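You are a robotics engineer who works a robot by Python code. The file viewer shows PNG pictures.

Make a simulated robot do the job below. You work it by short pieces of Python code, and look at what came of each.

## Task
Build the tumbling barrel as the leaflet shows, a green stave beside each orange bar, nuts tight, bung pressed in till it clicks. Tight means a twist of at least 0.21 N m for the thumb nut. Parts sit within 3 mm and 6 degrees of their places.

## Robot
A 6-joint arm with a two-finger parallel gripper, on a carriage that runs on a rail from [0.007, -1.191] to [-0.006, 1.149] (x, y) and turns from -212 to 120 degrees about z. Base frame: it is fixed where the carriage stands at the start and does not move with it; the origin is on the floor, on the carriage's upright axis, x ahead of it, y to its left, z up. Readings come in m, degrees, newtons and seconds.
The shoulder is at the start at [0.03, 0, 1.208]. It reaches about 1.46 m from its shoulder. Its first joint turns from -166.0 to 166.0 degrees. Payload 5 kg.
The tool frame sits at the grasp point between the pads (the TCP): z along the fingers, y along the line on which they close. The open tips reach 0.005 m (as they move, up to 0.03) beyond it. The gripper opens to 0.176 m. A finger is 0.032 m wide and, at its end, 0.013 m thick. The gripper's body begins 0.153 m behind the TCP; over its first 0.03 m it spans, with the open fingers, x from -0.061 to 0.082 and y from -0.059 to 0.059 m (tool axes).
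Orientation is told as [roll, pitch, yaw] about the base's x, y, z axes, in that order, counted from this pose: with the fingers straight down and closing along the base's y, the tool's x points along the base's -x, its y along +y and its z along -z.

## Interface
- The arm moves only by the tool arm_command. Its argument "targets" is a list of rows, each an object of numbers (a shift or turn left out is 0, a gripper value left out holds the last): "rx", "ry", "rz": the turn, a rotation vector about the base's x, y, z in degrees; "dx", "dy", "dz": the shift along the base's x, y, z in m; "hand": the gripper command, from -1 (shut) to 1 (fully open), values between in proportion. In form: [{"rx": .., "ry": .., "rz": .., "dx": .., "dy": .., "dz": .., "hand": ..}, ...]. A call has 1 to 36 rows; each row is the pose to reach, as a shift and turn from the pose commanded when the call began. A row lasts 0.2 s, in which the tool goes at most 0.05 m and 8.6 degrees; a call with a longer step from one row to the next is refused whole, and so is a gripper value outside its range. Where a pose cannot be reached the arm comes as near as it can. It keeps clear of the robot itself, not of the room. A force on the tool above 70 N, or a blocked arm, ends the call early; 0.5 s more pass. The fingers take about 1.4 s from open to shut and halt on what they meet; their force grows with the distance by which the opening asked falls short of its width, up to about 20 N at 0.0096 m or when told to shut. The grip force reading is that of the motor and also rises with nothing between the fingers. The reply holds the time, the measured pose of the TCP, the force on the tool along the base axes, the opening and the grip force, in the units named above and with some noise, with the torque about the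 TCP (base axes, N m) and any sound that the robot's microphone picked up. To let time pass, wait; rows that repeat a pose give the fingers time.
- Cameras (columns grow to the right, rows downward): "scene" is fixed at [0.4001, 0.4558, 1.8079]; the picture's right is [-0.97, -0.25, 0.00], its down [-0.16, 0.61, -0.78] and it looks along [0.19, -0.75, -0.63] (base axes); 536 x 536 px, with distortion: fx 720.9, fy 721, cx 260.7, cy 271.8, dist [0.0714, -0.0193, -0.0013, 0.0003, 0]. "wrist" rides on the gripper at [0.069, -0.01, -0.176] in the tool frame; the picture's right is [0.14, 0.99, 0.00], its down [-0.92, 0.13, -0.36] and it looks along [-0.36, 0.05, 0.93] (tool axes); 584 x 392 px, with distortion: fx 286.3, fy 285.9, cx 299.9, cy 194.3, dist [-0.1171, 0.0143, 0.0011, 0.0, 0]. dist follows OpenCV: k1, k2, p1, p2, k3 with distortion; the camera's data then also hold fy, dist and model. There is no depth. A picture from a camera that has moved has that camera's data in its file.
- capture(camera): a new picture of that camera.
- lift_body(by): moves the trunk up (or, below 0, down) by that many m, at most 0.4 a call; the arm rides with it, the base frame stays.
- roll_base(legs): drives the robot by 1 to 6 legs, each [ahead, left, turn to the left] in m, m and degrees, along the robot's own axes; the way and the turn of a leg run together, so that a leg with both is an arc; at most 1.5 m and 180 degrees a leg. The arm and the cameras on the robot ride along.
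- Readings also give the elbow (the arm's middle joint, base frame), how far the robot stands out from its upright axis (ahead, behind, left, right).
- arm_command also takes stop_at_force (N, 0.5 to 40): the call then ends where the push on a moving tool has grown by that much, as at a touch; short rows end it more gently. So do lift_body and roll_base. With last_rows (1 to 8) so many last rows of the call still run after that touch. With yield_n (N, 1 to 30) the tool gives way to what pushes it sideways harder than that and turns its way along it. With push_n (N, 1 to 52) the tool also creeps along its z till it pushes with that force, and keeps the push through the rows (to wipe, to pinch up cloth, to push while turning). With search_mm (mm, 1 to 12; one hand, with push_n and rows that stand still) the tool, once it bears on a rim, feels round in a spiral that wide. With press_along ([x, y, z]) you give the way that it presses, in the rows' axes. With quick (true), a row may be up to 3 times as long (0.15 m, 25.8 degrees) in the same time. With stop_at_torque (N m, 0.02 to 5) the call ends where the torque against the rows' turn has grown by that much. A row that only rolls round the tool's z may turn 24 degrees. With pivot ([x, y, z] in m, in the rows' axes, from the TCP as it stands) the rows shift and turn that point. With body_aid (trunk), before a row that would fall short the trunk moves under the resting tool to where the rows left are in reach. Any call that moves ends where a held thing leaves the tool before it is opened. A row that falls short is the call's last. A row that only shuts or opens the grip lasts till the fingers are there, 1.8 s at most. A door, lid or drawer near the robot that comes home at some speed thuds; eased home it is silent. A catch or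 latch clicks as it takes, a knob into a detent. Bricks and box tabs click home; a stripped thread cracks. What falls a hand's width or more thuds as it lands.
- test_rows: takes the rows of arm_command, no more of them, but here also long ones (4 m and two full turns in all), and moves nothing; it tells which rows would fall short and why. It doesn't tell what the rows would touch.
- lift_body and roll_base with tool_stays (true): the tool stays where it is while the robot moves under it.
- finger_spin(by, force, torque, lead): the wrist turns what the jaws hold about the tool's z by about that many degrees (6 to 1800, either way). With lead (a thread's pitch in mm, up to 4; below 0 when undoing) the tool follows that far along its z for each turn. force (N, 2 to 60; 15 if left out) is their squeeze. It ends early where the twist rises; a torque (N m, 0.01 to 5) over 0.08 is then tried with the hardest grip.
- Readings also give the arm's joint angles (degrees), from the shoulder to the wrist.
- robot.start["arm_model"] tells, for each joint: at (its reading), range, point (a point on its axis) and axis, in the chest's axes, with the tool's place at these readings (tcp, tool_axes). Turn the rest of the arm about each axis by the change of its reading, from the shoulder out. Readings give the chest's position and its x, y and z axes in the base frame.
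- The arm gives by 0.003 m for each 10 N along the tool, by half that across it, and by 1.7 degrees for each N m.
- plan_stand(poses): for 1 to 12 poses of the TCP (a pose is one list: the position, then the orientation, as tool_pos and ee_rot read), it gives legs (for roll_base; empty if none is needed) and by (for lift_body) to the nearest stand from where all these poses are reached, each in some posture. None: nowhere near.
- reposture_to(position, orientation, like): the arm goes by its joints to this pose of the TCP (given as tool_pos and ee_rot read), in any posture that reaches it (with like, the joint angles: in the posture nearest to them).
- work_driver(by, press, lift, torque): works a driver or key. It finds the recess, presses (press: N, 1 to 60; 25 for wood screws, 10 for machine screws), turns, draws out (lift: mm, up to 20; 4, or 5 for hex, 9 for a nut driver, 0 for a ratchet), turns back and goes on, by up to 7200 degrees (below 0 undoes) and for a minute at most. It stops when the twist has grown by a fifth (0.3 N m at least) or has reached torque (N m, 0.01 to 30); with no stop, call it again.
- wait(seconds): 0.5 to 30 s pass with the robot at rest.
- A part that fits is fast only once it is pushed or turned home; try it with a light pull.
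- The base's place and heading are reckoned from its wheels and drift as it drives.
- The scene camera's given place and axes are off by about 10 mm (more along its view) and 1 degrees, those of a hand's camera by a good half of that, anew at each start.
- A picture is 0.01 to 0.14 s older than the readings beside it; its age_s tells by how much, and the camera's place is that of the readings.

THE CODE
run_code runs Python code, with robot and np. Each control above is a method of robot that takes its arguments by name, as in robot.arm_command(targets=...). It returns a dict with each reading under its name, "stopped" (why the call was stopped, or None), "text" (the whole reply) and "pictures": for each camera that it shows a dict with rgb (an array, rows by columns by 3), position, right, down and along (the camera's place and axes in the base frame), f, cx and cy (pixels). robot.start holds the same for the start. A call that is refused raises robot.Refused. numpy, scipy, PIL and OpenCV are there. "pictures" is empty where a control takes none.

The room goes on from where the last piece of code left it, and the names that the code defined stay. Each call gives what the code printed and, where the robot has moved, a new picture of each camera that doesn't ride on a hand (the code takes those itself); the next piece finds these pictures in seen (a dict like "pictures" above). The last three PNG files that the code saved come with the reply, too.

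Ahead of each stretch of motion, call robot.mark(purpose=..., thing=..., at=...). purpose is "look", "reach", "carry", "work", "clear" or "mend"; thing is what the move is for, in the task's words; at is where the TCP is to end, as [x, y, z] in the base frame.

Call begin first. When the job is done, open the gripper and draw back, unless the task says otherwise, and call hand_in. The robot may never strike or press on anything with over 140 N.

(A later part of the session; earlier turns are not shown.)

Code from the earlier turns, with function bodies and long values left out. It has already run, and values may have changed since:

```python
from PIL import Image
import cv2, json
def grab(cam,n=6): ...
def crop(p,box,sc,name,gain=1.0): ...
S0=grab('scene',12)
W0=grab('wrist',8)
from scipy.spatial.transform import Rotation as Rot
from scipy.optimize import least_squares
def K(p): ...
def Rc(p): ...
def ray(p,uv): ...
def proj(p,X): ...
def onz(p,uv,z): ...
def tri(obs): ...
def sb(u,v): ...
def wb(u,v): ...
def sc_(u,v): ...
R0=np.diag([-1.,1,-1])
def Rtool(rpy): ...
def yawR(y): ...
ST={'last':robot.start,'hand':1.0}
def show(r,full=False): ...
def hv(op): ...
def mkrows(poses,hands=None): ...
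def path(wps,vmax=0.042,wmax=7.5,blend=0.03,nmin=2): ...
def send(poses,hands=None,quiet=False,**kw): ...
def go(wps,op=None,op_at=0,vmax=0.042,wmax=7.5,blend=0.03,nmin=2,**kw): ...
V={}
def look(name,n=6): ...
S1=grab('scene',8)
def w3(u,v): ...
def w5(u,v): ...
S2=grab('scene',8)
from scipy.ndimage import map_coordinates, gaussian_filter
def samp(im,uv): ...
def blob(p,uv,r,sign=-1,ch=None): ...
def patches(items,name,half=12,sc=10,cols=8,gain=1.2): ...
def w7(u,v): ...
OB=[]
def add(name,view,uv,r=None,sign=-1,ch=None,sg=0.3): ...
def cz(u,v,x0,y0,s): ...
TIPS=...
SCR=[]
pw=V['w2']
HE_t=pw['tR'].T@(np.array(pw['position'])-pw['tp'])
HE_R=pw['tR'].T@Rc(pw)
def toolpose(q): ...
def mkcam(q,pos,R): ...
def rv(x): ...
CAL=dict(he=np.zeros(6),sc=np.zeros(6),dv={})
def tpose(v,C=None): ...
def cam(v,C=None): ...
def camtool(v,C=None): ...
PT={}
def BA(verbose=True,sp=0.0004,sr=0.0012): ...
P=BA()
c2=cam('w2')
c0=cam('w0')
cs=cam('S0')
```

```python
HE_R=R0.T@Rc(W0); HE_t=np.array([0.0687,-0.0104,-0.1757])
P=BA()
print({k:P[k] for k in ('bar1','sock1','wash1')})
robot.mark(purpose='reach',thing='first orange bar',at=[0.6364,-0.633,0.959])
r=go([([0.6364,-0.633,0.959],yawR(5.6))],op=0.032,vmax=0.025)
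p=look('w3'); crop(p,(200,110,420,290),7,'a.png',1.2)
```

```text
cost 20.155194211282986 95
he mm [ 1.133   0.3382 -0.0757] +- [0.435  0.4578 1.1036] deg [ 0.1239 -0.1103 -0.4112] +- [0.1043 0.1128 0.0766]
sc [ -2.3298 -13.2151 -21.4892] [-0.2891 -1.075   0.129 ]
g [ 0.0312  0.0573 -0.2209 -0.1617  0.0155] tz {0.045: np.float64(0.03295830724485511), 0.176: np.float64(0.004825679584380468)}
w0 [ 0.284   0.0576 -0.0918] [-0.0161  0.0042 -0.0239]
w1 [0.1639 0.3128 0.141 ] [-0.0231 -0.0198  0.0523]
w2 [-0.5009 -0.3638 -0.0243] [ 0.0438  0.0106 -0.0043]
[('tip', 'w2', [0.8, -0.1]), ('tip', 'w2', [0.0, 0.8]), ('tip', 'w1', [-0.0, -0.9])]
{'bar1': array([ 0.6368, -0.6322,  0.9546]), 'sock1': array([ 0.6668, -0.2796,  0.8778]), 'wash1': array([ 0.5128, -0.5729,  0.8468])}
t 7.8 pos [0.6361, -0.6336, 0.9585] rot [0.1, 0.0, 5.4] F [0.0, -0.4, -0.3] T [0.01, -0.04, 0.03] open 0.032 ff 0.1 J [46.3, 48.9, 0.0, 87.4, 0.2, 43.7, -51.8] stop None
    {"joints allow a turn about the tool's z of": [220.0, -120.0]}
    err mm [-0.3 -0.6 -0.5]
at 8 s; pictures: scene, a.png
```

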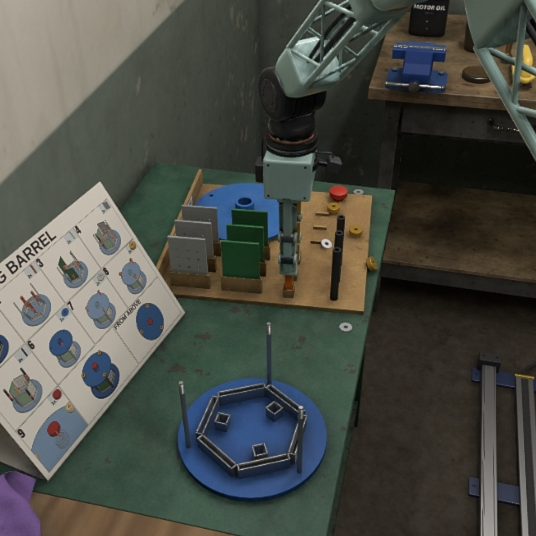

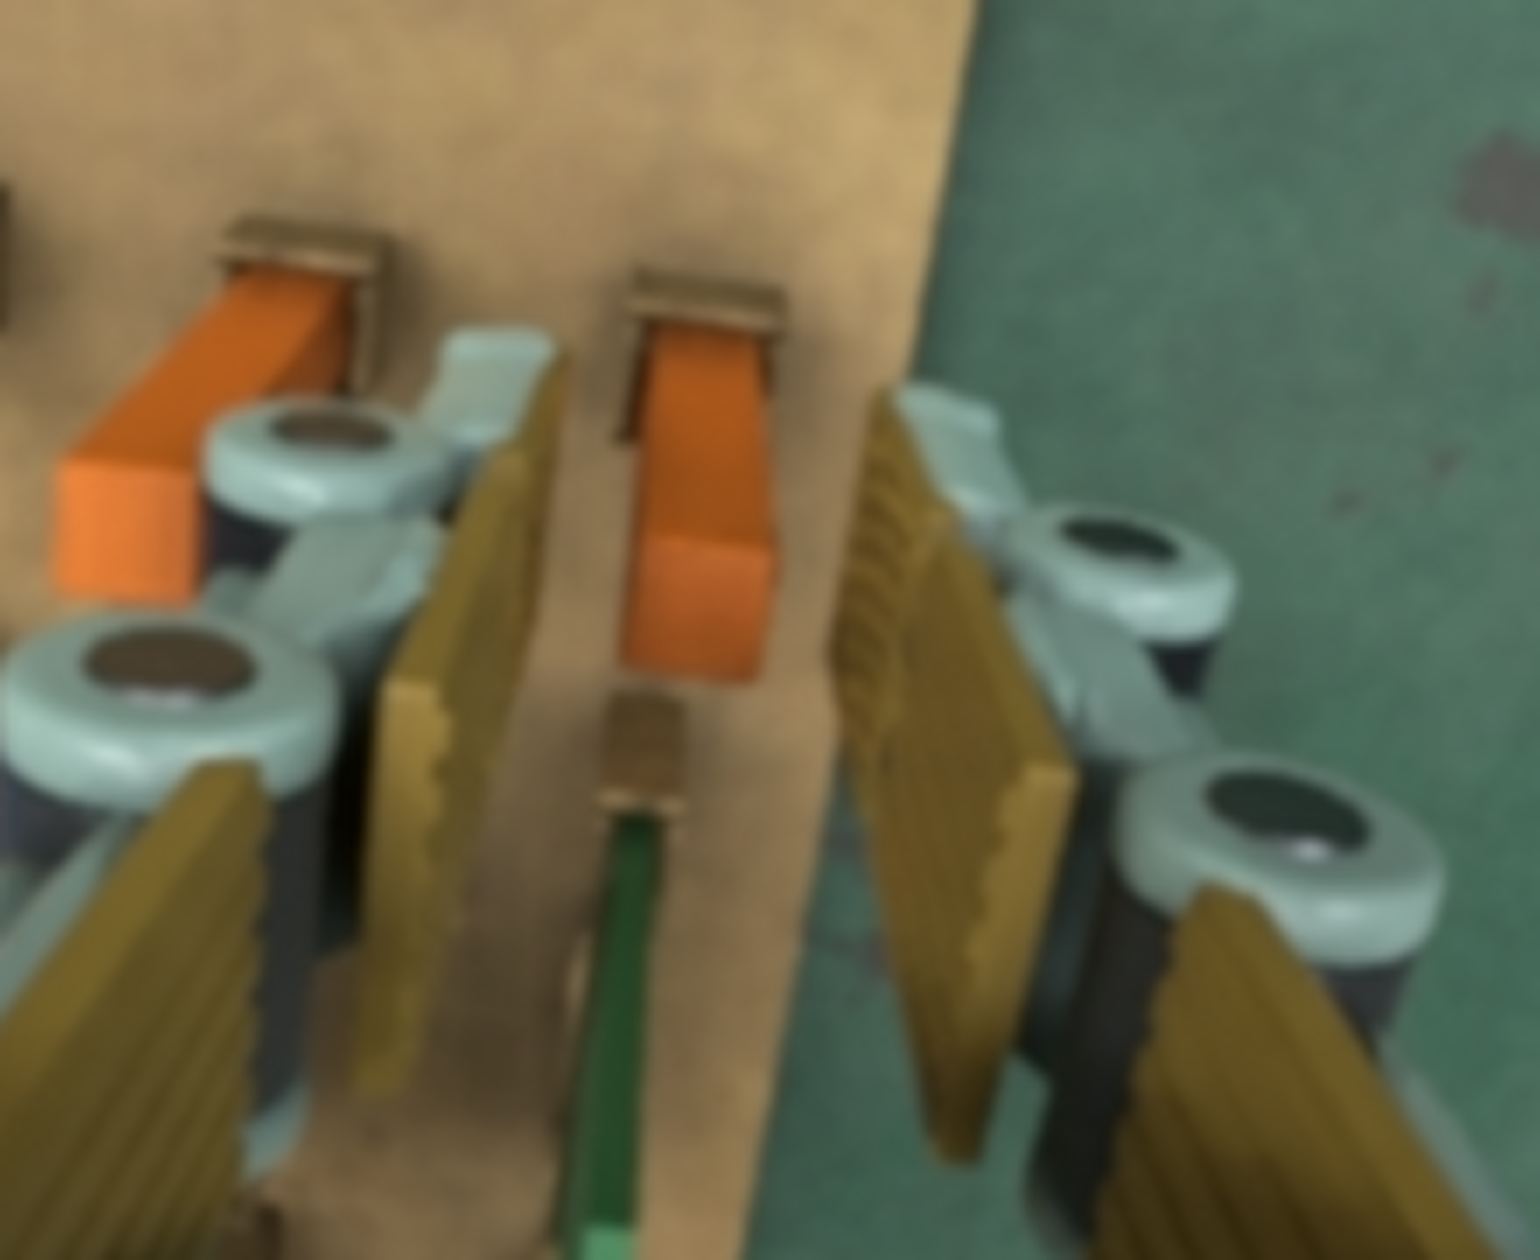

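```python
def grip(op=None,n=1,**kw):
    h=-1.0 if op is None else hv(op)
    return send([(ST['p'],ST['R'])]*n,[h]*n,**kw)
r=grip()
p=look('w4',4)
assert 0.009<r['opening']<0.017
robot.mark(purpose='carry',thing='first orange bar',at=[0.666,-0.281,0.96])
r=go([([0.6364,-0.633,1.02],yawR(5.6)),([0.645,-0.56,1.055],yawR(4)),([0.666,-0.32,1.055],yawR(-1.3)),([0.666,-0.281,1.04],yawR(-1.3)),([0.666,-0.281,1.0],yawR(-1.3))],blend=0.02)
p=look('w5',8); crop(p,(130,0,480,260),5,'a.png',1.2)
S5=grab('scene',8); S5['twin']='w5'; V['S5']=S5; crop(S5,(165,290,340,510),6,'b.png',1.3)
```

```text
t 8.5 pos [0.6361, -0.6335, 0.9584] rot [0.1, 0.0, 5.4] F [0.8, 0.0, 0.0] T [0.04, 0.03, -0.03] open 0.0142 ff 19.3 J [46.3, 48.9, 0.0, 87.4, 0.2, 43.7, -51.8] stop None
    {'mean force': [-0.15, 0.23, -0.04], "joints allow a turn about the tool's z of": [220.0, -120.0]}
    err mm [-0.3 -0.5 -0.6]
t 11.6 pos [0.6675, -0.2824, 0.9994] rot [-0.1, 0.0, -1.3] F [0.0, -0.5, -0.4] T [-0.03, -0.02, -0.01] open 0.0142 ff 19.1 J [23.8, 35.6, 0.0, 112.9, 0.0, 31.7, -22.5] stop None
    {"joints allow a turn about the tool's z of": [190.0, -150.0]}
    err mm [ 1.5 -1.4 -0.6]
at 12 s; pictures: scene, a.png, b.png
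```

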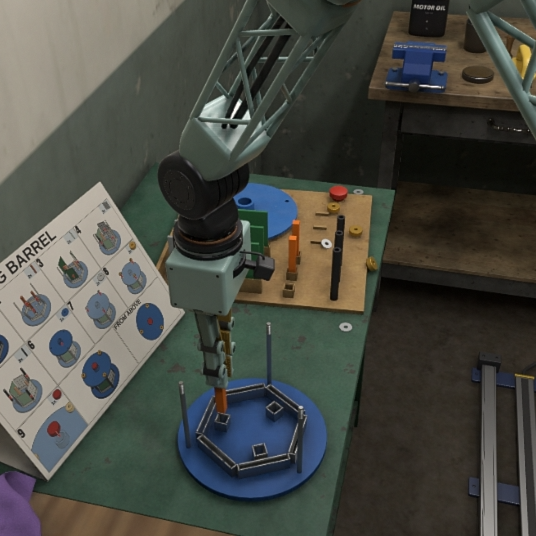

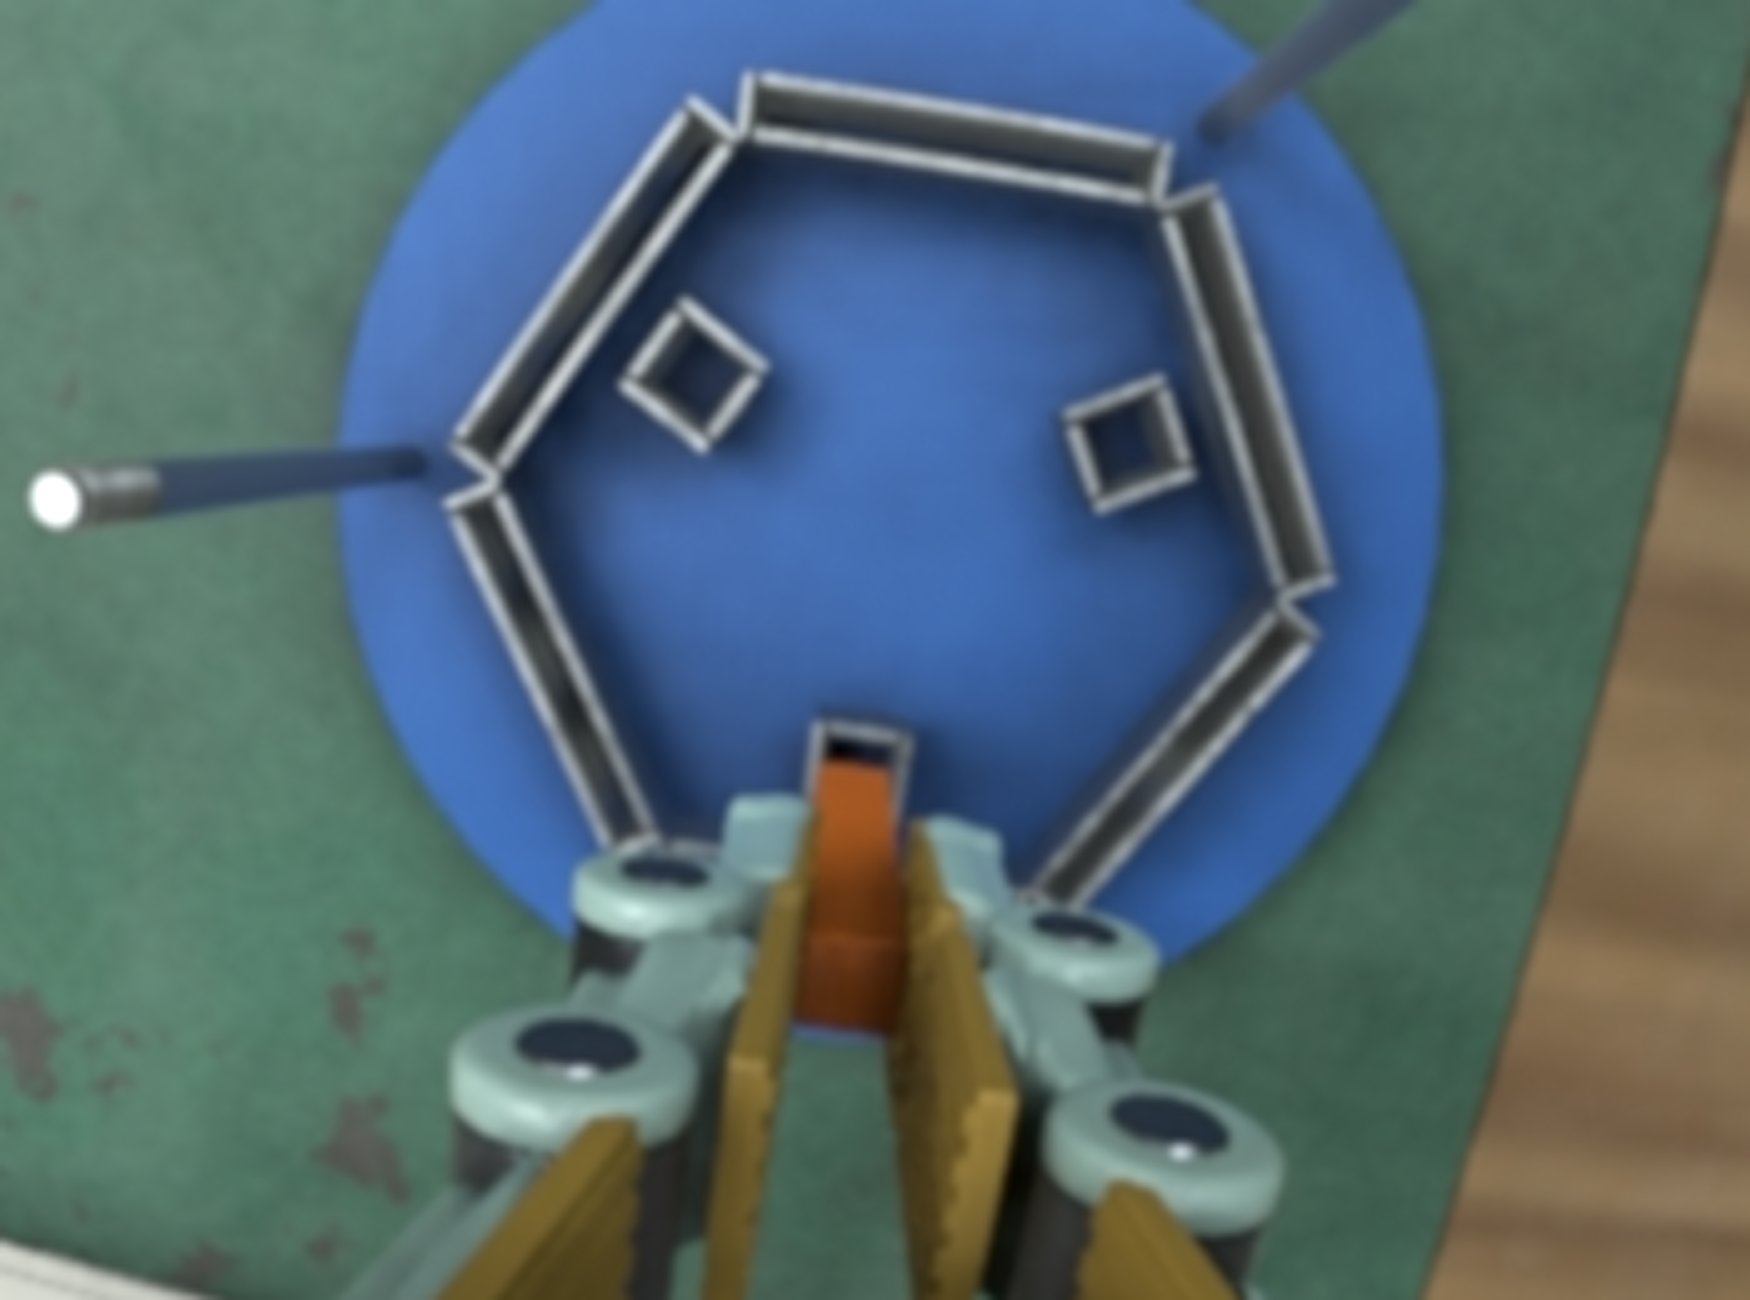

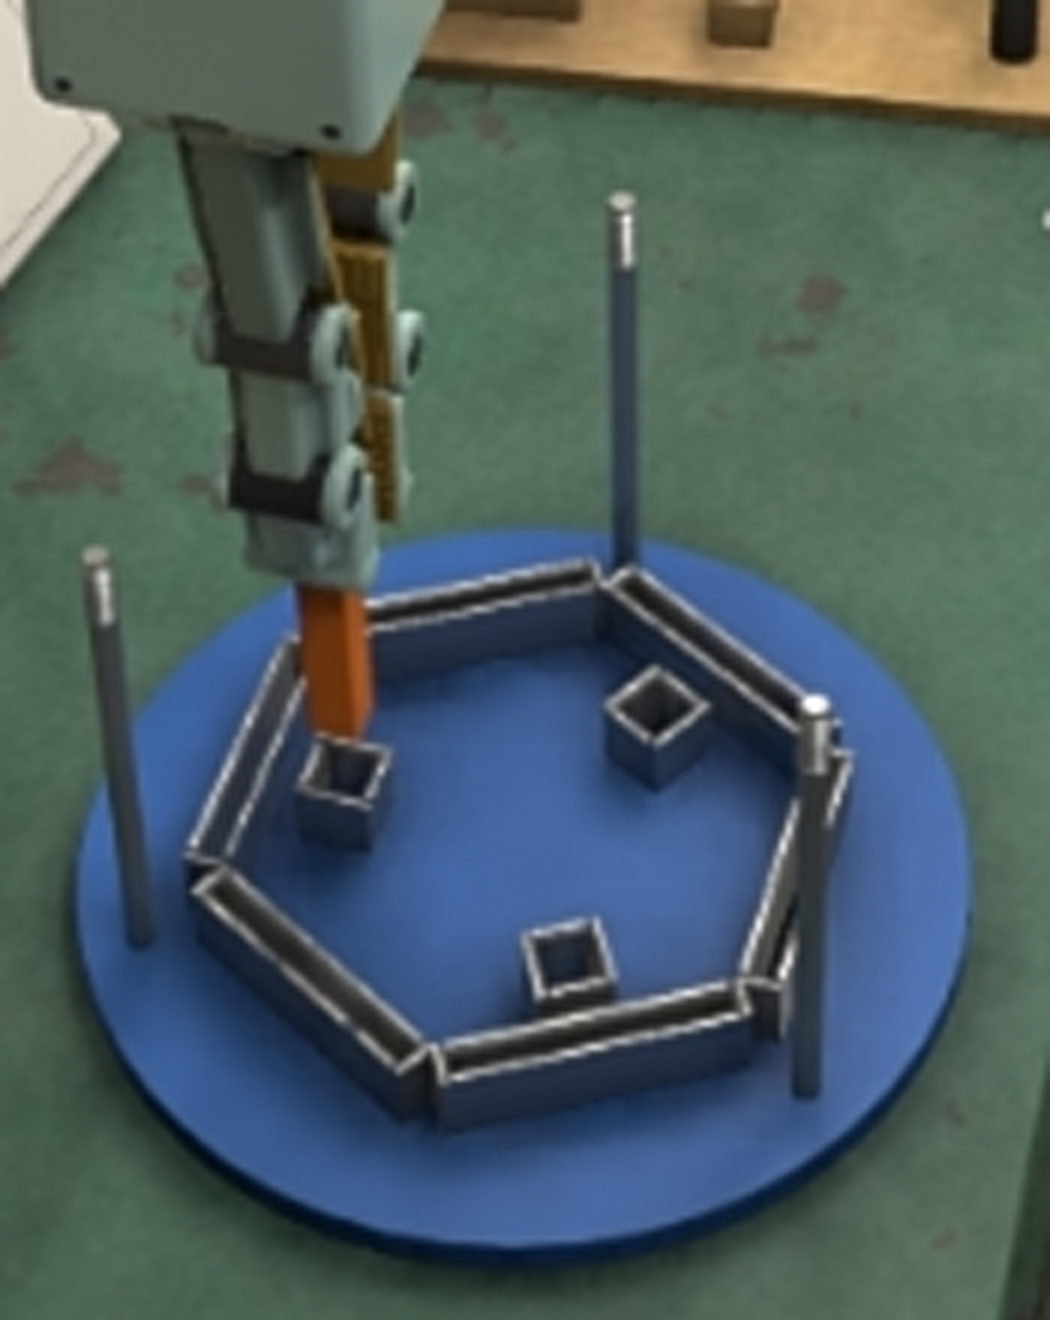

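```python
def rz2(a): a=np.radians(a); return np.array([[np.cos(a),-np.sin(a),0],[np.sin(a),np.cos(a),0],[0,0,1]])
def base_segs(b):
    cx,cy,yaw,z,rs,hs,a,hw,hl=b[:9]; c=np.array([cx,cy,z]); S=[]
    for k in range(3):
        R=rz2(yaw+120*k); q=[c+R@[rs+i*hs,j*hs,0] for i,j in ((-1,-1),(1,-1),(1,1),(-1,1))]
        S+=[(q[i],q[(i+1)%4],0.25,5) for i in range(4)]
    for k in range(6):
        R=rz2(yaw+60*k)
        for s in (-1,1): S.append((c+R@[a+s*hw,-hl,0],c+R@[a+s*hw,hl,0],0.1,10))
    return S
def segpts(S):
    P=[];T=[]
    for a,b,m,n in S:
        for t in np.linspace(m,1-m,n): P.append(a+(b-a)*t); T.append((b-a)/np.linalg.norm(b-a))
    return np.array(P),np.array(T)
from scipy.ndimage import spline_filter
def prof(g,uv,nrm,rng,step=0.1):
    t=np.arange(-rng,rng+1e-6,step); q=uv[:,None,:]+nrm[:,None,:]*t[None,:,None]
    return t,map_coordinates(g,[q[...,1],q[...,0]],order=3,mode='nearest')
def normals(c,P,T):
    uv=proj(c,P); d=proj(c,P+T*1e-4)-uv; d/=np.linalg.norm(d,axis=1,keepdims=True); return uv,np.c_[d[:,1],-d[:,0]]
def ridge(c,P,T,rng=2.5,mask=None):
    uv,n=normals(c,P,T); g=c['f32'][...,0]
    t,pr=prof(g,uv,n,rng); i=pr.argmax(1); H,W_=g.shape
    col=samp(c['f32'],uv+n*t[i][:,None])
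    ok=(i>1)&(i<len(t)-2)&(pr.max(1)-np.maximum(pr[:,0],pr[:,-1])>8)&(uv[:,0]>3)&(uv[:,0]<W_-4)&(uv[:,1]>3)&(uv[:,1]<H-4)&(np.abs(col[:,0]-col[:,2])<0.25*col[:,0])
    if mask is not None: ok&=mask(uv)
    return uv+n*t[i][:,None],n,ok
def fitbase(b0,views,free,masks={},its=3,C=None):
    b=np.array(b0,float); cams={v:cam(v,C) for v in views}
    for it in range(its):
        P,T=segpts(base_segs(b)); M={v:ridge(cams[v],P,T,2.5 if it==0 else 2.0,masks.get(v)) for v in views}
        def res(x):
            bb=b.copy(); bb[free]=x; P,_=segpts(base_segs(bb))
            return np.concatenate([((proj(cams[v],P)-M[v][0])*M[v][1]).sum(1)[M[v][2]] for v in views])
        s=least_squares(res,b[free],loss='soft_l1',f_scale=0.3,x_scale='jac'); b[free]=s.x
    return b,np.sqrt(np.median(s.fun**2)),len(s.fun)
def overlay(c,segs,box,sc,name,gain=1.2,pts=None):
    x0,y0,x1,y1=box; im=cv2.resize(c['f32'][y0:y1,x0:x1]*gain,None,fx=sc,fy=sc,interpolation=cv2.INTER_CUBIC); im=np.ascontiguousarray(np.clip(im,0,255).astype(np.uint8))
    for s in segs:
        P=np.linspace(s[0],s[1],8) if isinstance(s,tuple) else np.array(s); uv=(proj(c,P)-[x0,y0]+.5)*sc-.5
        cv2.polylines(im,[np.round(uv*16).astype(np.int32)],False,(255,0,255),1,cv2.LINE_AA,4)
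    if pts is not None:
        for q in (proj(c,pts)-[x0,y0]+.5)*sc-.5: cv2.drawMarker(im,(int(round(q[0])),int(round(q[1]))),(0,255,255),cv2.MARKER_CROSS,12,1)
    Image.fromarray(im).save(name)
def pp(v):
    tp,tR=toolpose(V[v]); print(v,'pic pose',tp,Rot.from_matrix(tR@R0).as_euler('xyz',degrees=True),'read',V[v]['tp'],'cmd',V[v].get('cp'))
for v in ('w2','w3','w4','w5'): pp(v)
B=[0.6173,-0.2797,-1.3,0.877,0.05,0.0095,0.0735,0.005,0.04]
m5=lambda uv:(uv[:,1]<160)
for v in ('w1','w5','S0'):
    print(v,fitbase(B,[v],[0,1,2,4,5,6,7],{'w5':m5},4))
B,e,n=fitbase(B,['w1','w5','S0'],[0,1,2,3,4,5,6,7],{'w5':m5},4); print(B,e,n)
overlay(cam('w5'),base_segs(B),(200,0,420,230),7,'a.png')
```

```text
w2 pic pose [ 0.6371 -0.6331  1.0261] [ 0.1499 -0.2411  5.3684] read [ 0.6361 -0.6337  1.0263] cmd [ 0.636 -0.634  1.025]
w3 pic pose [ 0.6357 -0.6323  0.9603] [ 0.0757 -0.1048  5.412 ] read [ 0.6361 -0.6336  0.9585] cmd [ 0.6364 -0.633   0.959 ]
w4 pic pose [ 0.6358 -0.6323  0.9602] [ 0.0677 -0.118   5.4084] read [ 0.6361 -0.6335  0.9584] cmd [ 0.6364 -0.633   0.959 ]
w5 pic pose [ 0.6668 -0.2805  1.0004] [ 0.0163  0.1889 -1.3501] read [ 0.6675 -0.2824  0.9994] cmd [ 0.666 -0.281  1.   ]
w1 (array([ 0.6169, -0.2791, -1.3223,  0.877 ,  0.05  ,  0.0094,  0.0754,  0.0048,  0.04  ]), np.float64(0.08922116952206142), 153)
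w5 (array([ 0.617 , -0.2784, -1.3557,  0.877 ,  0.0505,  0.0095,  0.0762,  0.005 ,  0.04  ]), np.float64(0.020262688071912824), 139)
S0 (array([ 0.6173, -0.2797, -1.462 ,  0.877 ,  0.0498,  0.0095,  0.0752,  0.0049,  0.04  ]), np.float64(0.19325941799657162), 172)
[ 0.6168 -0.2787 -1.419   0.8786  0.0501  0.0094  0.0754  0.0049  0.04  ] 0.2025539060036353 469
at 12 s; pictures: a.png
```

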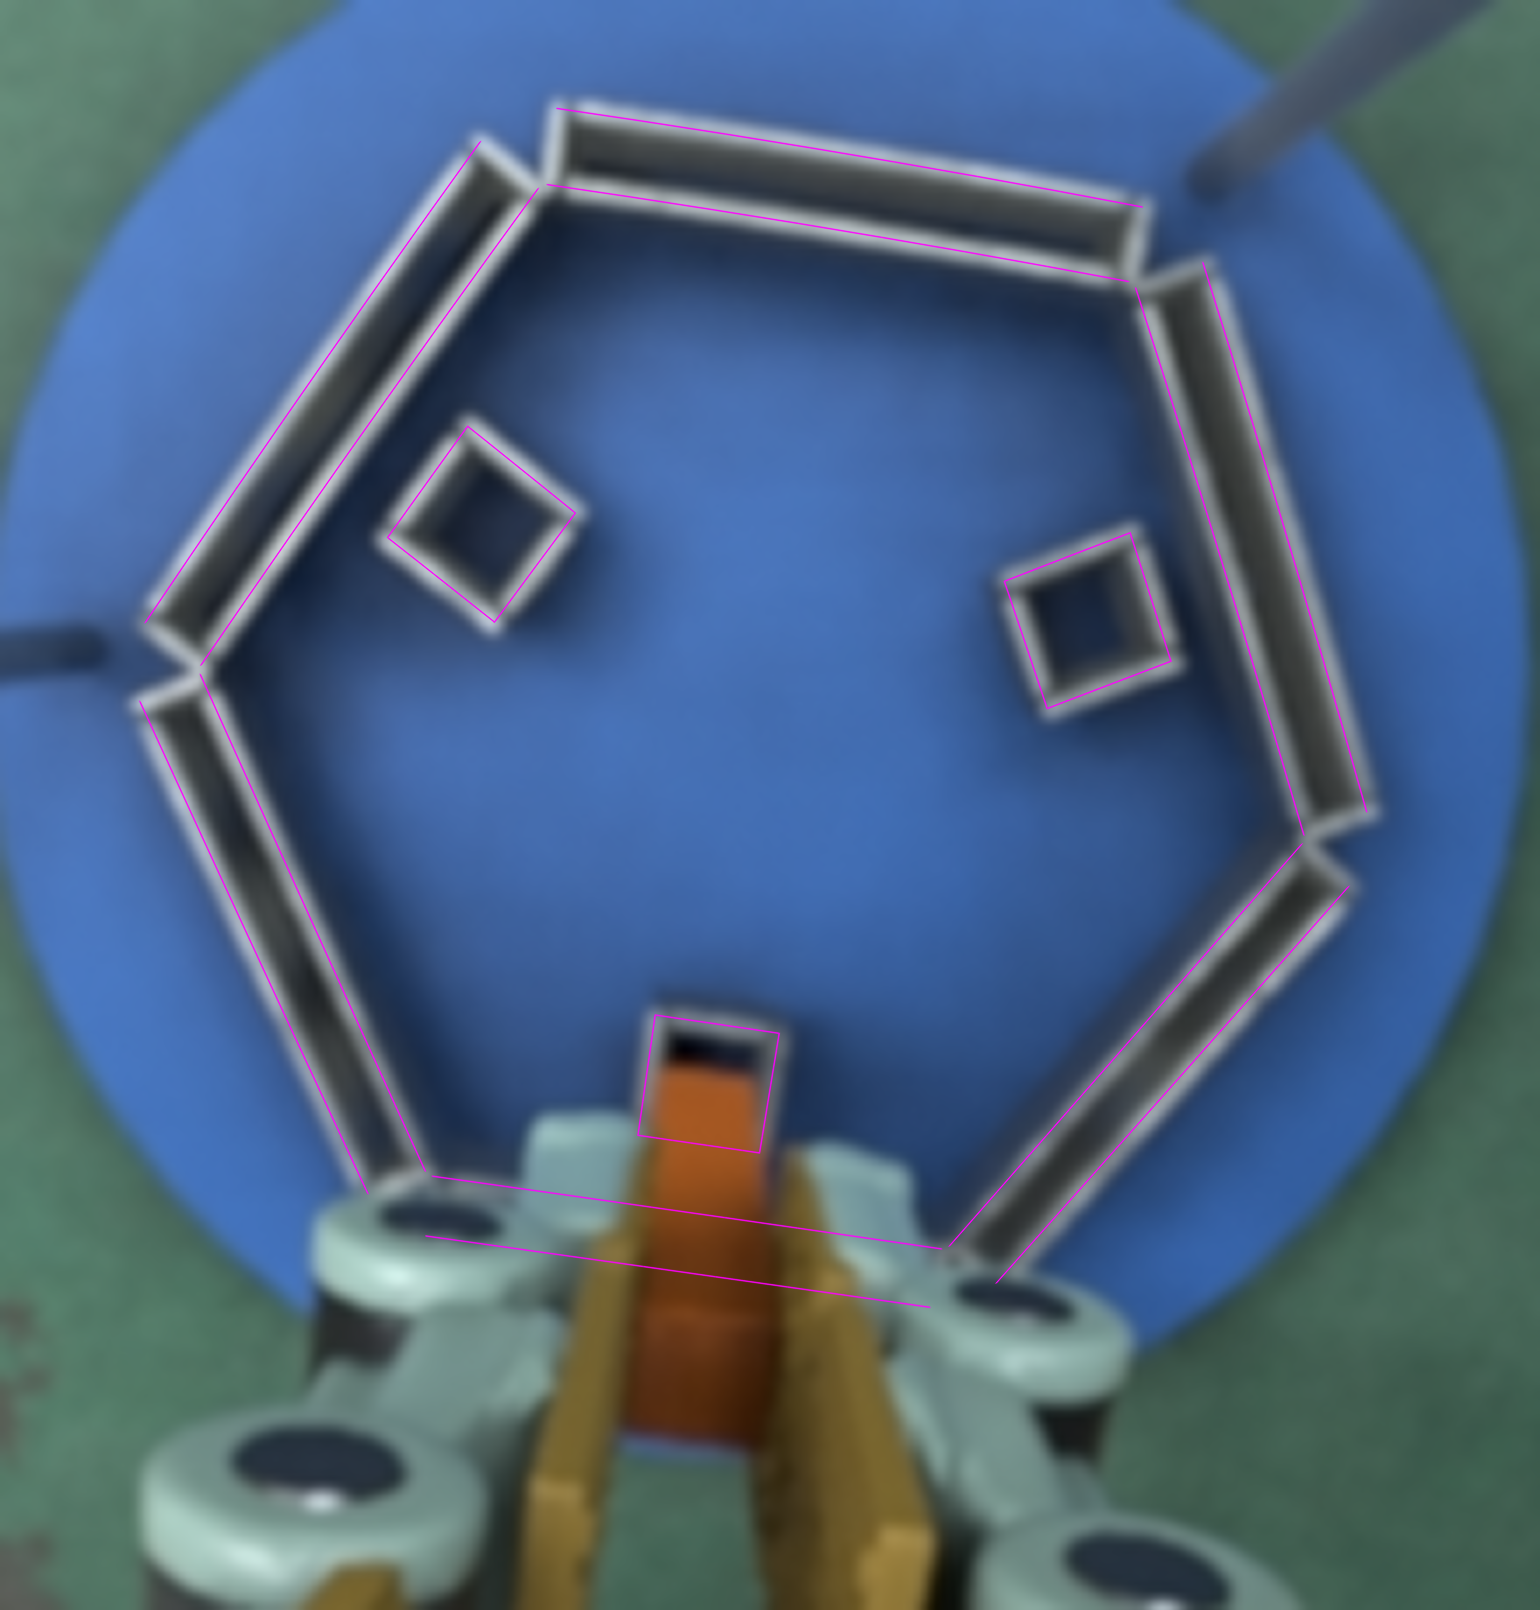

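```python
B=np.array([0.6168,-0.2787,-1.36,0.8786,0.05,0.0094,0.0755,0.0049,0.04])
def basepts(b):
    c=np.array([b[0],b[1],b[3]]); return {f'bp{k}':c+rz2(b[2]+60*k)@[0.0755,0,0] for k in range(6)}
def addbase(v,mask=None,sg=0.15):
    b,e,n=fitbase(B,[v],[0,1,2,3],{v:mask} if mask else {},4); print(v,b[:4],e,n)
    for k,X in basepts(b).items(): add(k,v,proj(cam(v),X)[0],sg=sg)
    return b
OB[:]=[o for o in OB if not o[0].startswith('sock')]
addbase('w1');addbase('w5',m5);addbase('S0')
def autoadd(name,v,r,sign=-1,ch=None,sg=0.3):
    uv=proj(cam(v),PT[name])[0]
    if not(r+1<uv[0]<583-r and r+1<uv[1]<391-r): return
    add(name,v,uv,r,sign,ch,sg)
for n,r_ in (('wash1',7),('wash2',6),('nutB',6),('tube1',11),('tube2',11),('tube3',10),('hole1',6),('hole2',5),('nutA',6)): autoadd(n,'w3',r_)
add('rod3','w5',cz(55,499,130,0,5),8,1); autoadd('wash1','w5',5)
patches([(n+' '+v,V[v],uv) for n,v,uv,_ in OB if v in('w3','w5') and n[:2]!='bp'],'a.png',half=16,sc=6,cols=8)
for (u,w_),sx in (((62,84),-1),((332,131),1)): SCR.append(('S5',blob(S5,cz(u,w_,165,290,6),2.5),sx,1))
P=BA(sp=0.001,sr=0.002)
def cmpv(v):
    tp,tR=tpose(v); q=V[v]; f=lambda R:np.degrees(Rot.from_matrix(tR@R.T).as_rotvec())
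    print(v,'true-pic',(tp-toolpose(q)[0])*1e3,f(toolpose(q)[1]),'\n    true-read',(tp-q['tp'])*1e3,f(q['tR']),'\n    true-cmd',((tp-q['cp'])*1e3,f(q['cR'])) if 'cp' in q else '')
for v in ('w0','w1','w2','w3','w5'): cmpv(v)
b=addbase('w5',m5)
ct=camtool('w5'); E=onz(ct,[cz(660,1062,200,0,7),cz(757,1075,200,0,7)],0.1045); print('bar lower front edge in tool',E)
print('bar top rear',onz(ct,[cz(622,1432,200,0,7),cz(765,1450,200,0,7)],0.0045))
tp,tR=tpose('w5'); print('socket in tool',tR.T@(np.array([b[0],b[1],b[3]])+rz2(b[2])@[0.05,0,0]-tp))
```

```text
w1 [ 0.6169 -0.2791 -1.3086  0.8765] 0.09487353344560324 156
w5 [ 0.6168 -0.2785 -1.3639  0.8796] 0.09157486082727441 140
S0 [ 0.6181 -0.2825 -1.4771  0.8734] 0.2003736016436218 172
cost 23.44483182121537 126
he mm [ 1.2153  0.3242 -0.0399] +- [0.4566 0.6468 1.1085] deg [ 0.0976 -0.1209 -0.3402] +- [0.1563 0.1273 0.1032]
sc [ -1.1372 -14.1891 -19.6506] [-0.2531 -1.0423  0.07  ]
g [ 0.0311  0.0571 -0.2218 -0.1627  0.0155] tz {0.045: np.float64(0.03305062566768275), 0.176: np.float64(0.004852613513939535)}
w0 [0.2779 0.3599 0.3571] [-0.0138 -0.019  -0.017 ]
w1 [-0.0054  0.7306  1.4956] [-0.11   -0.0554  0.0433]
w2 [-0.9946 -0.3863  0.6574] [0.0044 0.0258 0.0092]
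w3 [ 0.4824  0.1023 -1.6708] [ 0.0742  0.0132 -0.0096]
w5 [ 0.1637 -0.6844 -0.8109] [ 0.059   0.0395 -0.0039]
[('bar1', 'w2', [-0.1, 0.8]), ('tip', 'w2', [0.8, -0.0]), ('tip', 'w2', [0.0, 0.9]), ('tip', 'w1', [-0.5, 0.9])]
w0 true-pic [0.2779 0.3599 0.3571] [-0.0138 -0.019  -0.017 ] 
    true-read [-0.1221 -0.3401  0.3571] [-0.0138 -0.019  -0.117 ] 
    true-cmd 
w1 true-pic [-0.0054  0.7306  1.4956] [-0.11   -0.0554  0.0433] 
    true-read [-0.1953  1.0224  1.699 ] [ 0.0229  0.0384 -0.1324] 
    true-cmd (array([-1.0953,  0.7224,  1.299 ]), array([-0.377 ,  0.2385, -0.0316]))
w2 true-pic [-0.9946 -0.3863  0.6574] [0.0044 0.0258 0.0092] 
    true-read [0.0234 0.2223 0.4759] [ 0.0767 -0.2095 -0.0223] 
    true-cmd (array([0.1234, 0.5223, 1.7759]), array([ 0.1765, -0.2   , -0.1222]))
w3 true-pic [ 0.4824  0.1023 -1.6708] [ 0.0742  0.0132 -0.0096] 
    true-read [0.0931 1.397  0.169 ] [ 0.0599 -0.0934  0.0024] 
    true-cmd (array([-0.2069,  0.797 , -0.331 ]), array([ 0.1596, -0.0837, -0.1975]))
w5 true-pic [ 0.1637 -0.6844 -0.8109] [ 0.059   0.0395 -0.0039] 
    true-read [-0.4887  1.2575  0.1665] [ 0.1796  0.2257 -0.0542] 
    true-cmd (array([ 1.0113, -0.1425, -0.4335]), array([ 0.0796,  0.228 , -0.0539]))
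w5 [ 0.6169 -0.2789 -1.4345  0.8788] 0.09800020504583494 140
bar lower front edge in tool [[ 0.006  -0.0072  0.1045]
 [ 0.0061  0.0067  0.1045]]
bar top rear [[-0.0083 -0.0068  0.0045]
 [-0.0081  0.0073  0.0045]]
socket in tool [-0.0003  0.0008  0.1207]
at 12 s; pictures: a.png
```

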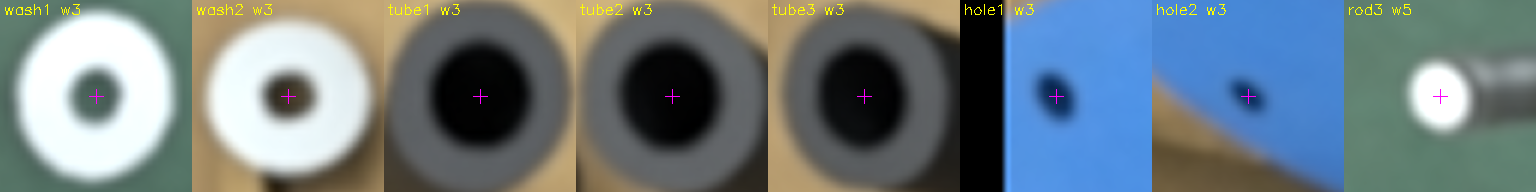

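```python
def down(p,R=None,f=5,first=None,**kw):
    R=ST['R'] if R is None else R; p=np.array(p,float); p0=ST['p'].copy(); Rs=ST['R']
    n=max(2,int(np.ceil(abs(p0[2]-p[2])/0.005))); ps=[]
    k=first if first else 2
    rvv=Rot.from_matrix(R@Rs.T).as_rotvec()
    for i in range(1,n+1):
        a=min(1,i/k); q=p0+(p-p0)*np.array([a,a,i/n]); ps.append((q,rv(rvv*a)@Rs))
    ps=ps[:k]+ps[k:][::-1][::(1 if n<30 else 2)][::-1]
    r=send(ps,stop_at_force=f,**kw)
    if r['stopped']: ST['p'][:2]=p[:2]; ST['R']=R
    return r
r=down([0.6653,-0.280,0.9575])
print(r['text'])
p=look('w6',4); crop(p,(200,60,420,260),6,'a.png',1.2)
```

```text
t 14.2 pos [0.6659, -0.2807, 0.9603] rot [0.0, -0.1, -1.3] F [-0.1, -0.4, -0.2] T [0.01, -0.04, 0.01] open 0.0142 ff 18.9 J [23.8, 38.3, 0.0, 114.1, 0.2, 27.6, -22.7] stop stopped in row 9: the force on the tool changed by as much as was asked; the commanded pose now lies on the row's line, as far along as the tool got
    {"joints allow a turn about the tool's z of": [190.0, -150.0], 'stopped in row 9': "the force on the tool changed by as much as was asked; the commanded pose now lies on the row's line, as far along as the tool got"}
    err mm [0. 0. 0.]
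t: 14.2
tool_pos: [0.6659, -0.2807, 0.9603]
ee_rot: [0.0, -0.1, -1.3]
force: [-0.1, -0.4, -0.2]
wrist_torque: [0.01, -0.04, 0.01]
opening: 0.0142
finger_force: 18.9
joint angles: [23.8, 38.3, 0.0, 114.1, 0.2, 27.6, -22.7]
elbow: [0.4331, -0.1745, 1.6907]
joints allow a turn about the tool's z of: [190.0, -150.0]
trunk travel left (down, up): [-0.175, 0.175]
robot x, y, heading: [0.001, 0.0019, -0.0]
stands out: [0.736, 0.247, 1.38, 1.421]
chest position: [0.0009, 0.001, 1.2091]
chest axes: [[1.0, 0.0, 0.0], [0.0, 1.0, 0.0], [0.0, 0.0, 1.0]]
stopped in row 9: the force on the tool changed by as much as was asked; the commanded pose now lies on the row's line, as far along as the tool got
at 14 s; pictures: scene, a.png
```

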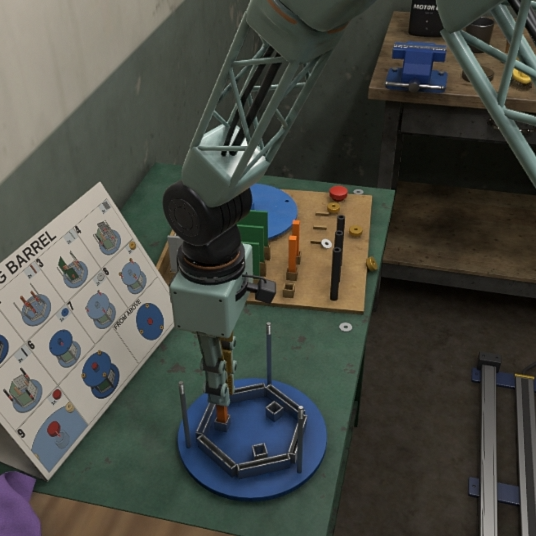

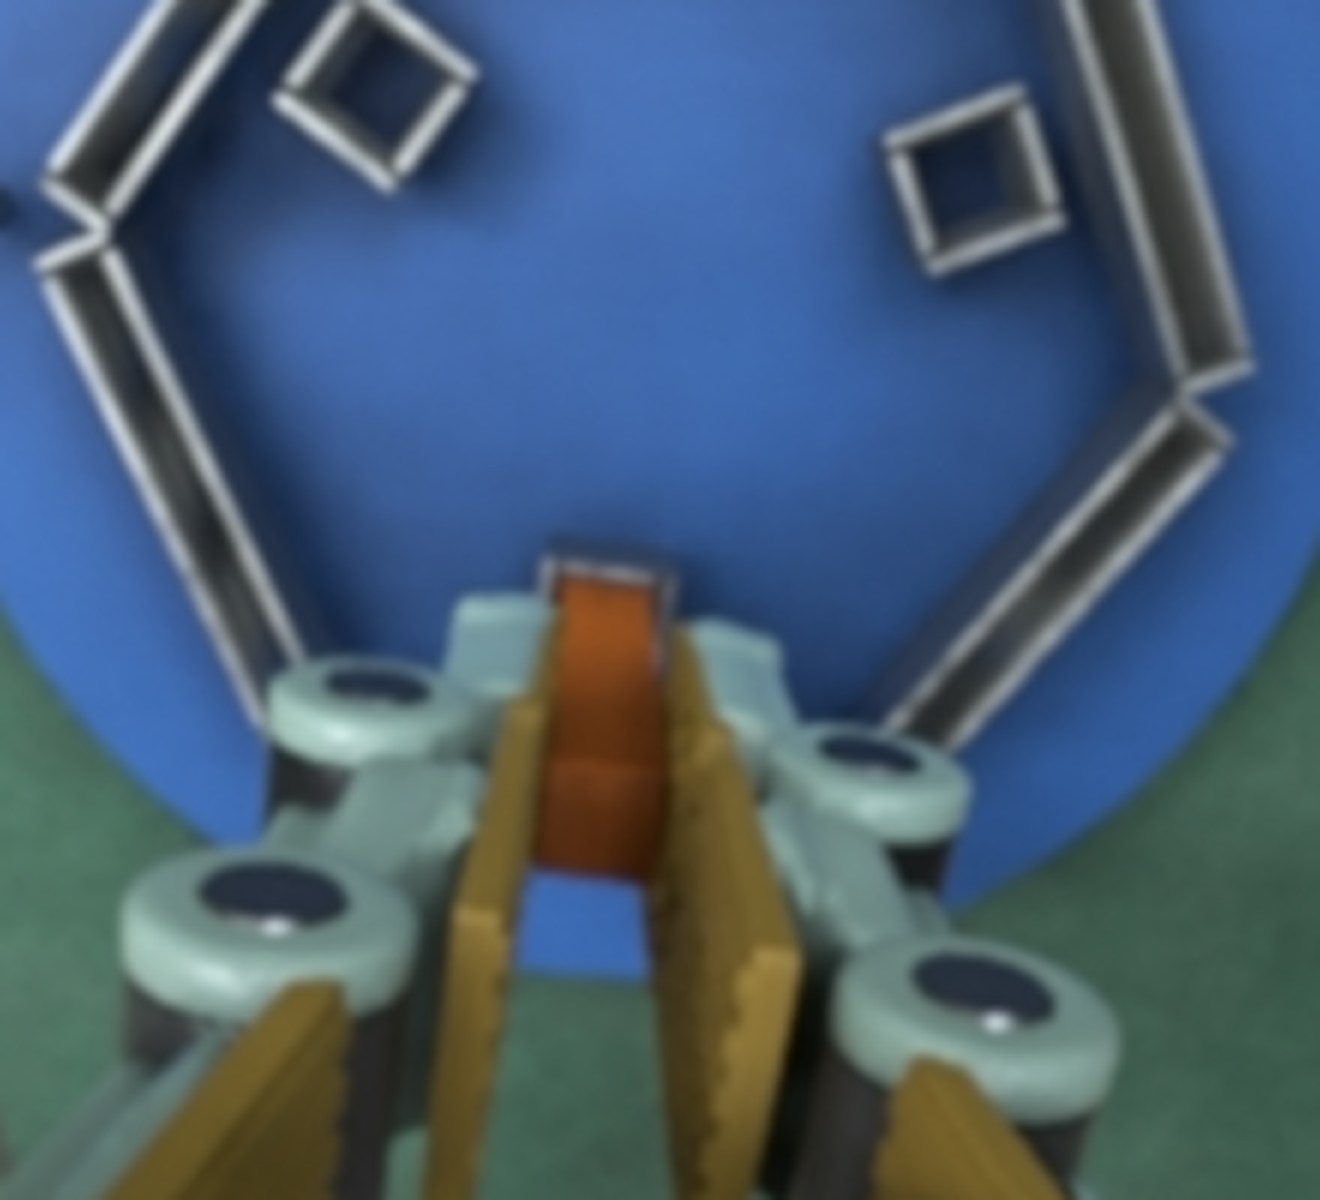

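```python
print({k:PT[k] for k in ('bar1','bar2','bar3')})
def release(op,up,wps_after=None):
    r=send([(ST['p'],ST['R'])],[hv(op)],quiet=True); return r
robot.mark(purpose='clear',thing='first orange bar',at=[0.665,-0.28,1.04])
release(0.032,0)
g=np.r_[PT['bar2'][:2],0.959]; Y=yawR(5.6)
robot.mark(purpose='reach',thing='second orange bar',at=g.tolist())
r=go([([0.6653,-0.280,1.05],ST['R']),([0.665,-0.40,1.06],yawR(1)),(g+[0,0.03,0.085],Y),(g+[0,0,0.055],Y),(g,Y)],blend=0.02)
p=look('w7',6); crop(p,(0,0,584,392),3,'a.png',1.1)
```

```text
{'bar1': array([ 0.6362, -0.6323,  0.956 ]), 'bar2': array([ 0.6424, -0.6874,  0.9554]), 'bar3': array([ 0.6477, -0.7424,  0.9552])}
t 18.2 pos [0.6448, -0.6877, 0.9592] rot [0.2, -0.2, 5.6] F [-0.1, -0.2, -0.1] T [-0.04, -0.05, -0.01] open 0.032 ff 0.1 J [48.3, 52.3, 0.0, 79.2, 0.2, 48.6, -54.0] stop None
    {"joints allow a turn about the tool's z of": [220.0, -110.0]}
    err mm [ 2.4218 -0.2897  0.2   ]
at 18 s; pictures: scene, a.png
```

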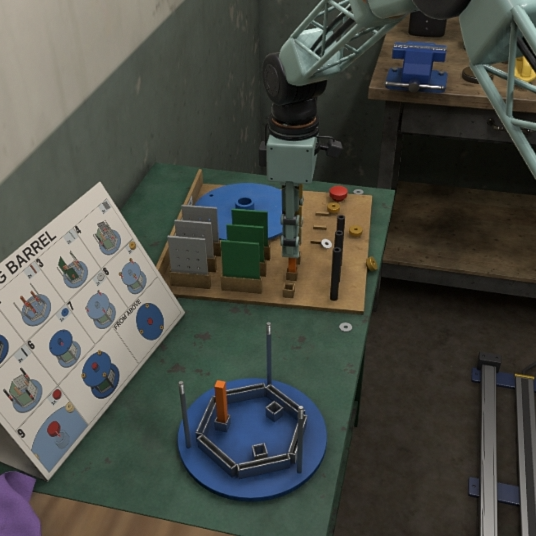

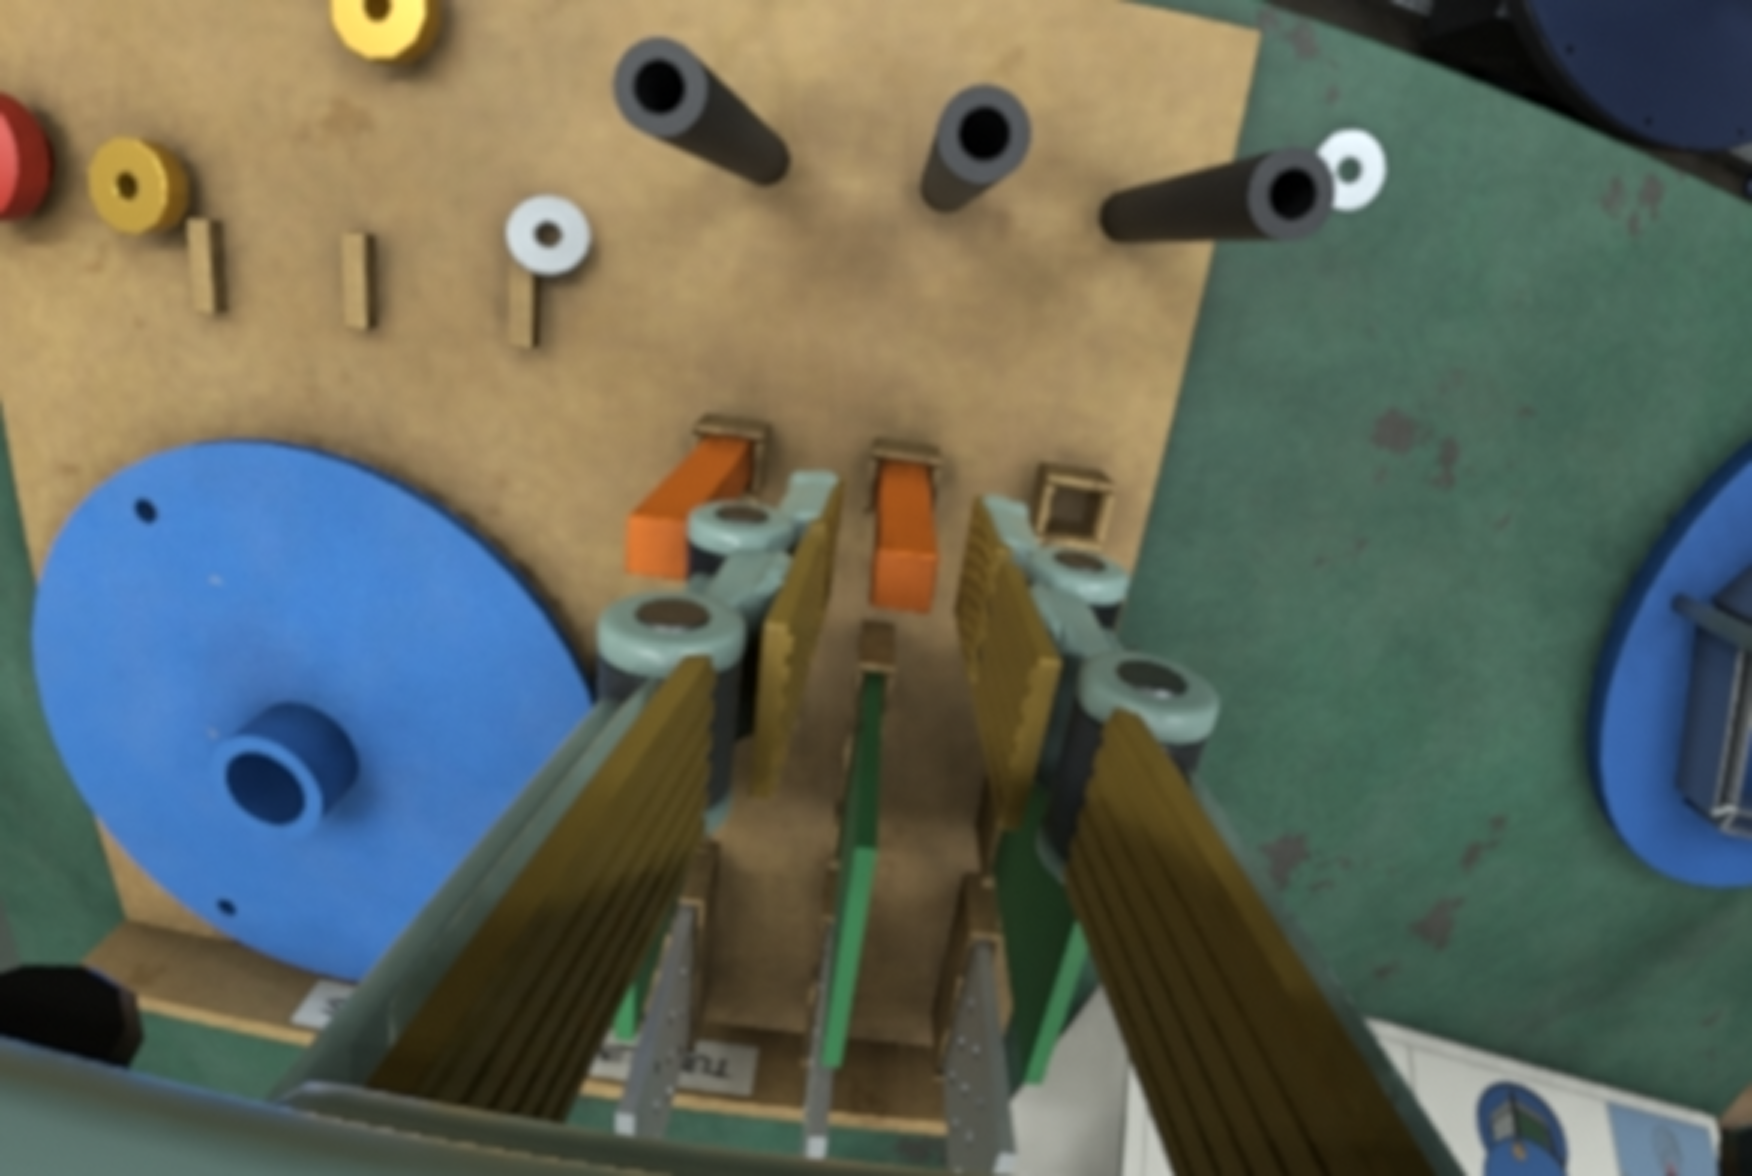

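```python
B=np.array([0.6169,-0.2789,-1.38,0.8788,0.05,0.0094,0.0755,0.0049,0.04])
def bpos(ang,rad,z,b=None):
    b=B if b is None else b; return np.array([b[0],b[1],z])+rz2(b[2]+ang)@[rad,0,0]
r=grip(); assert 0.009<r['opening']<0.017
t=bpos(240,0.05,1.0); Y=yawR(B[2]-30)
robot.mark(purpose='carry',thing='second orange bar',at=[t[0],t[1],0.96])
p0=ST['p'].copy()
r=go([(p0+[0,0,0.07],ST['R']),([0.635,-0.60,1.125],yawR(-3)),([0.597,-0.35,1.13],yawR(-29)),(t+[0,0,0.09],Y),(t,Y)],blend=0.025)
p=look('w8',8); crop(p,(100,0,520,260),4,'a.png',1.2)
```

```text
t 18.9 pos [0.6451, -0.6877, 0.9591] rot [0.1, -0.2, 5.6] F [0.6, 0.6, 0.2] T [0.01, 0.01, 0.01] open 0.0139 ff 19.1 J [48.3, 52.2, 0.0, 79.3, 0.2, 48.5, -54.0] stop None
    {'mean force': [-0.18, 0.03, -0.16], "joints allow a turn about the tool's z of": [220.0, -110.0]}
    err mm [ 2.7218 -0.2897  0.1   ]
t 22.6 pos [0.5922, -0.321, 0.9993] rot [-0.1, -0.1, -31.3] F [0.4, -0.4, -0.2] T [0.0, 0.01, 0.04] open 0.0139 ff 19.3 J [29.7, 32.8, 0.0, 119.8, -0.2, 27.3, 1.8] stop None
    {"joints allow a turn about the tool's z of": [170.0, -170.0]}
    err mm [ 1.3356  0.5866 -0.7   ]
at 23 s; pictures: scene, a.png
```

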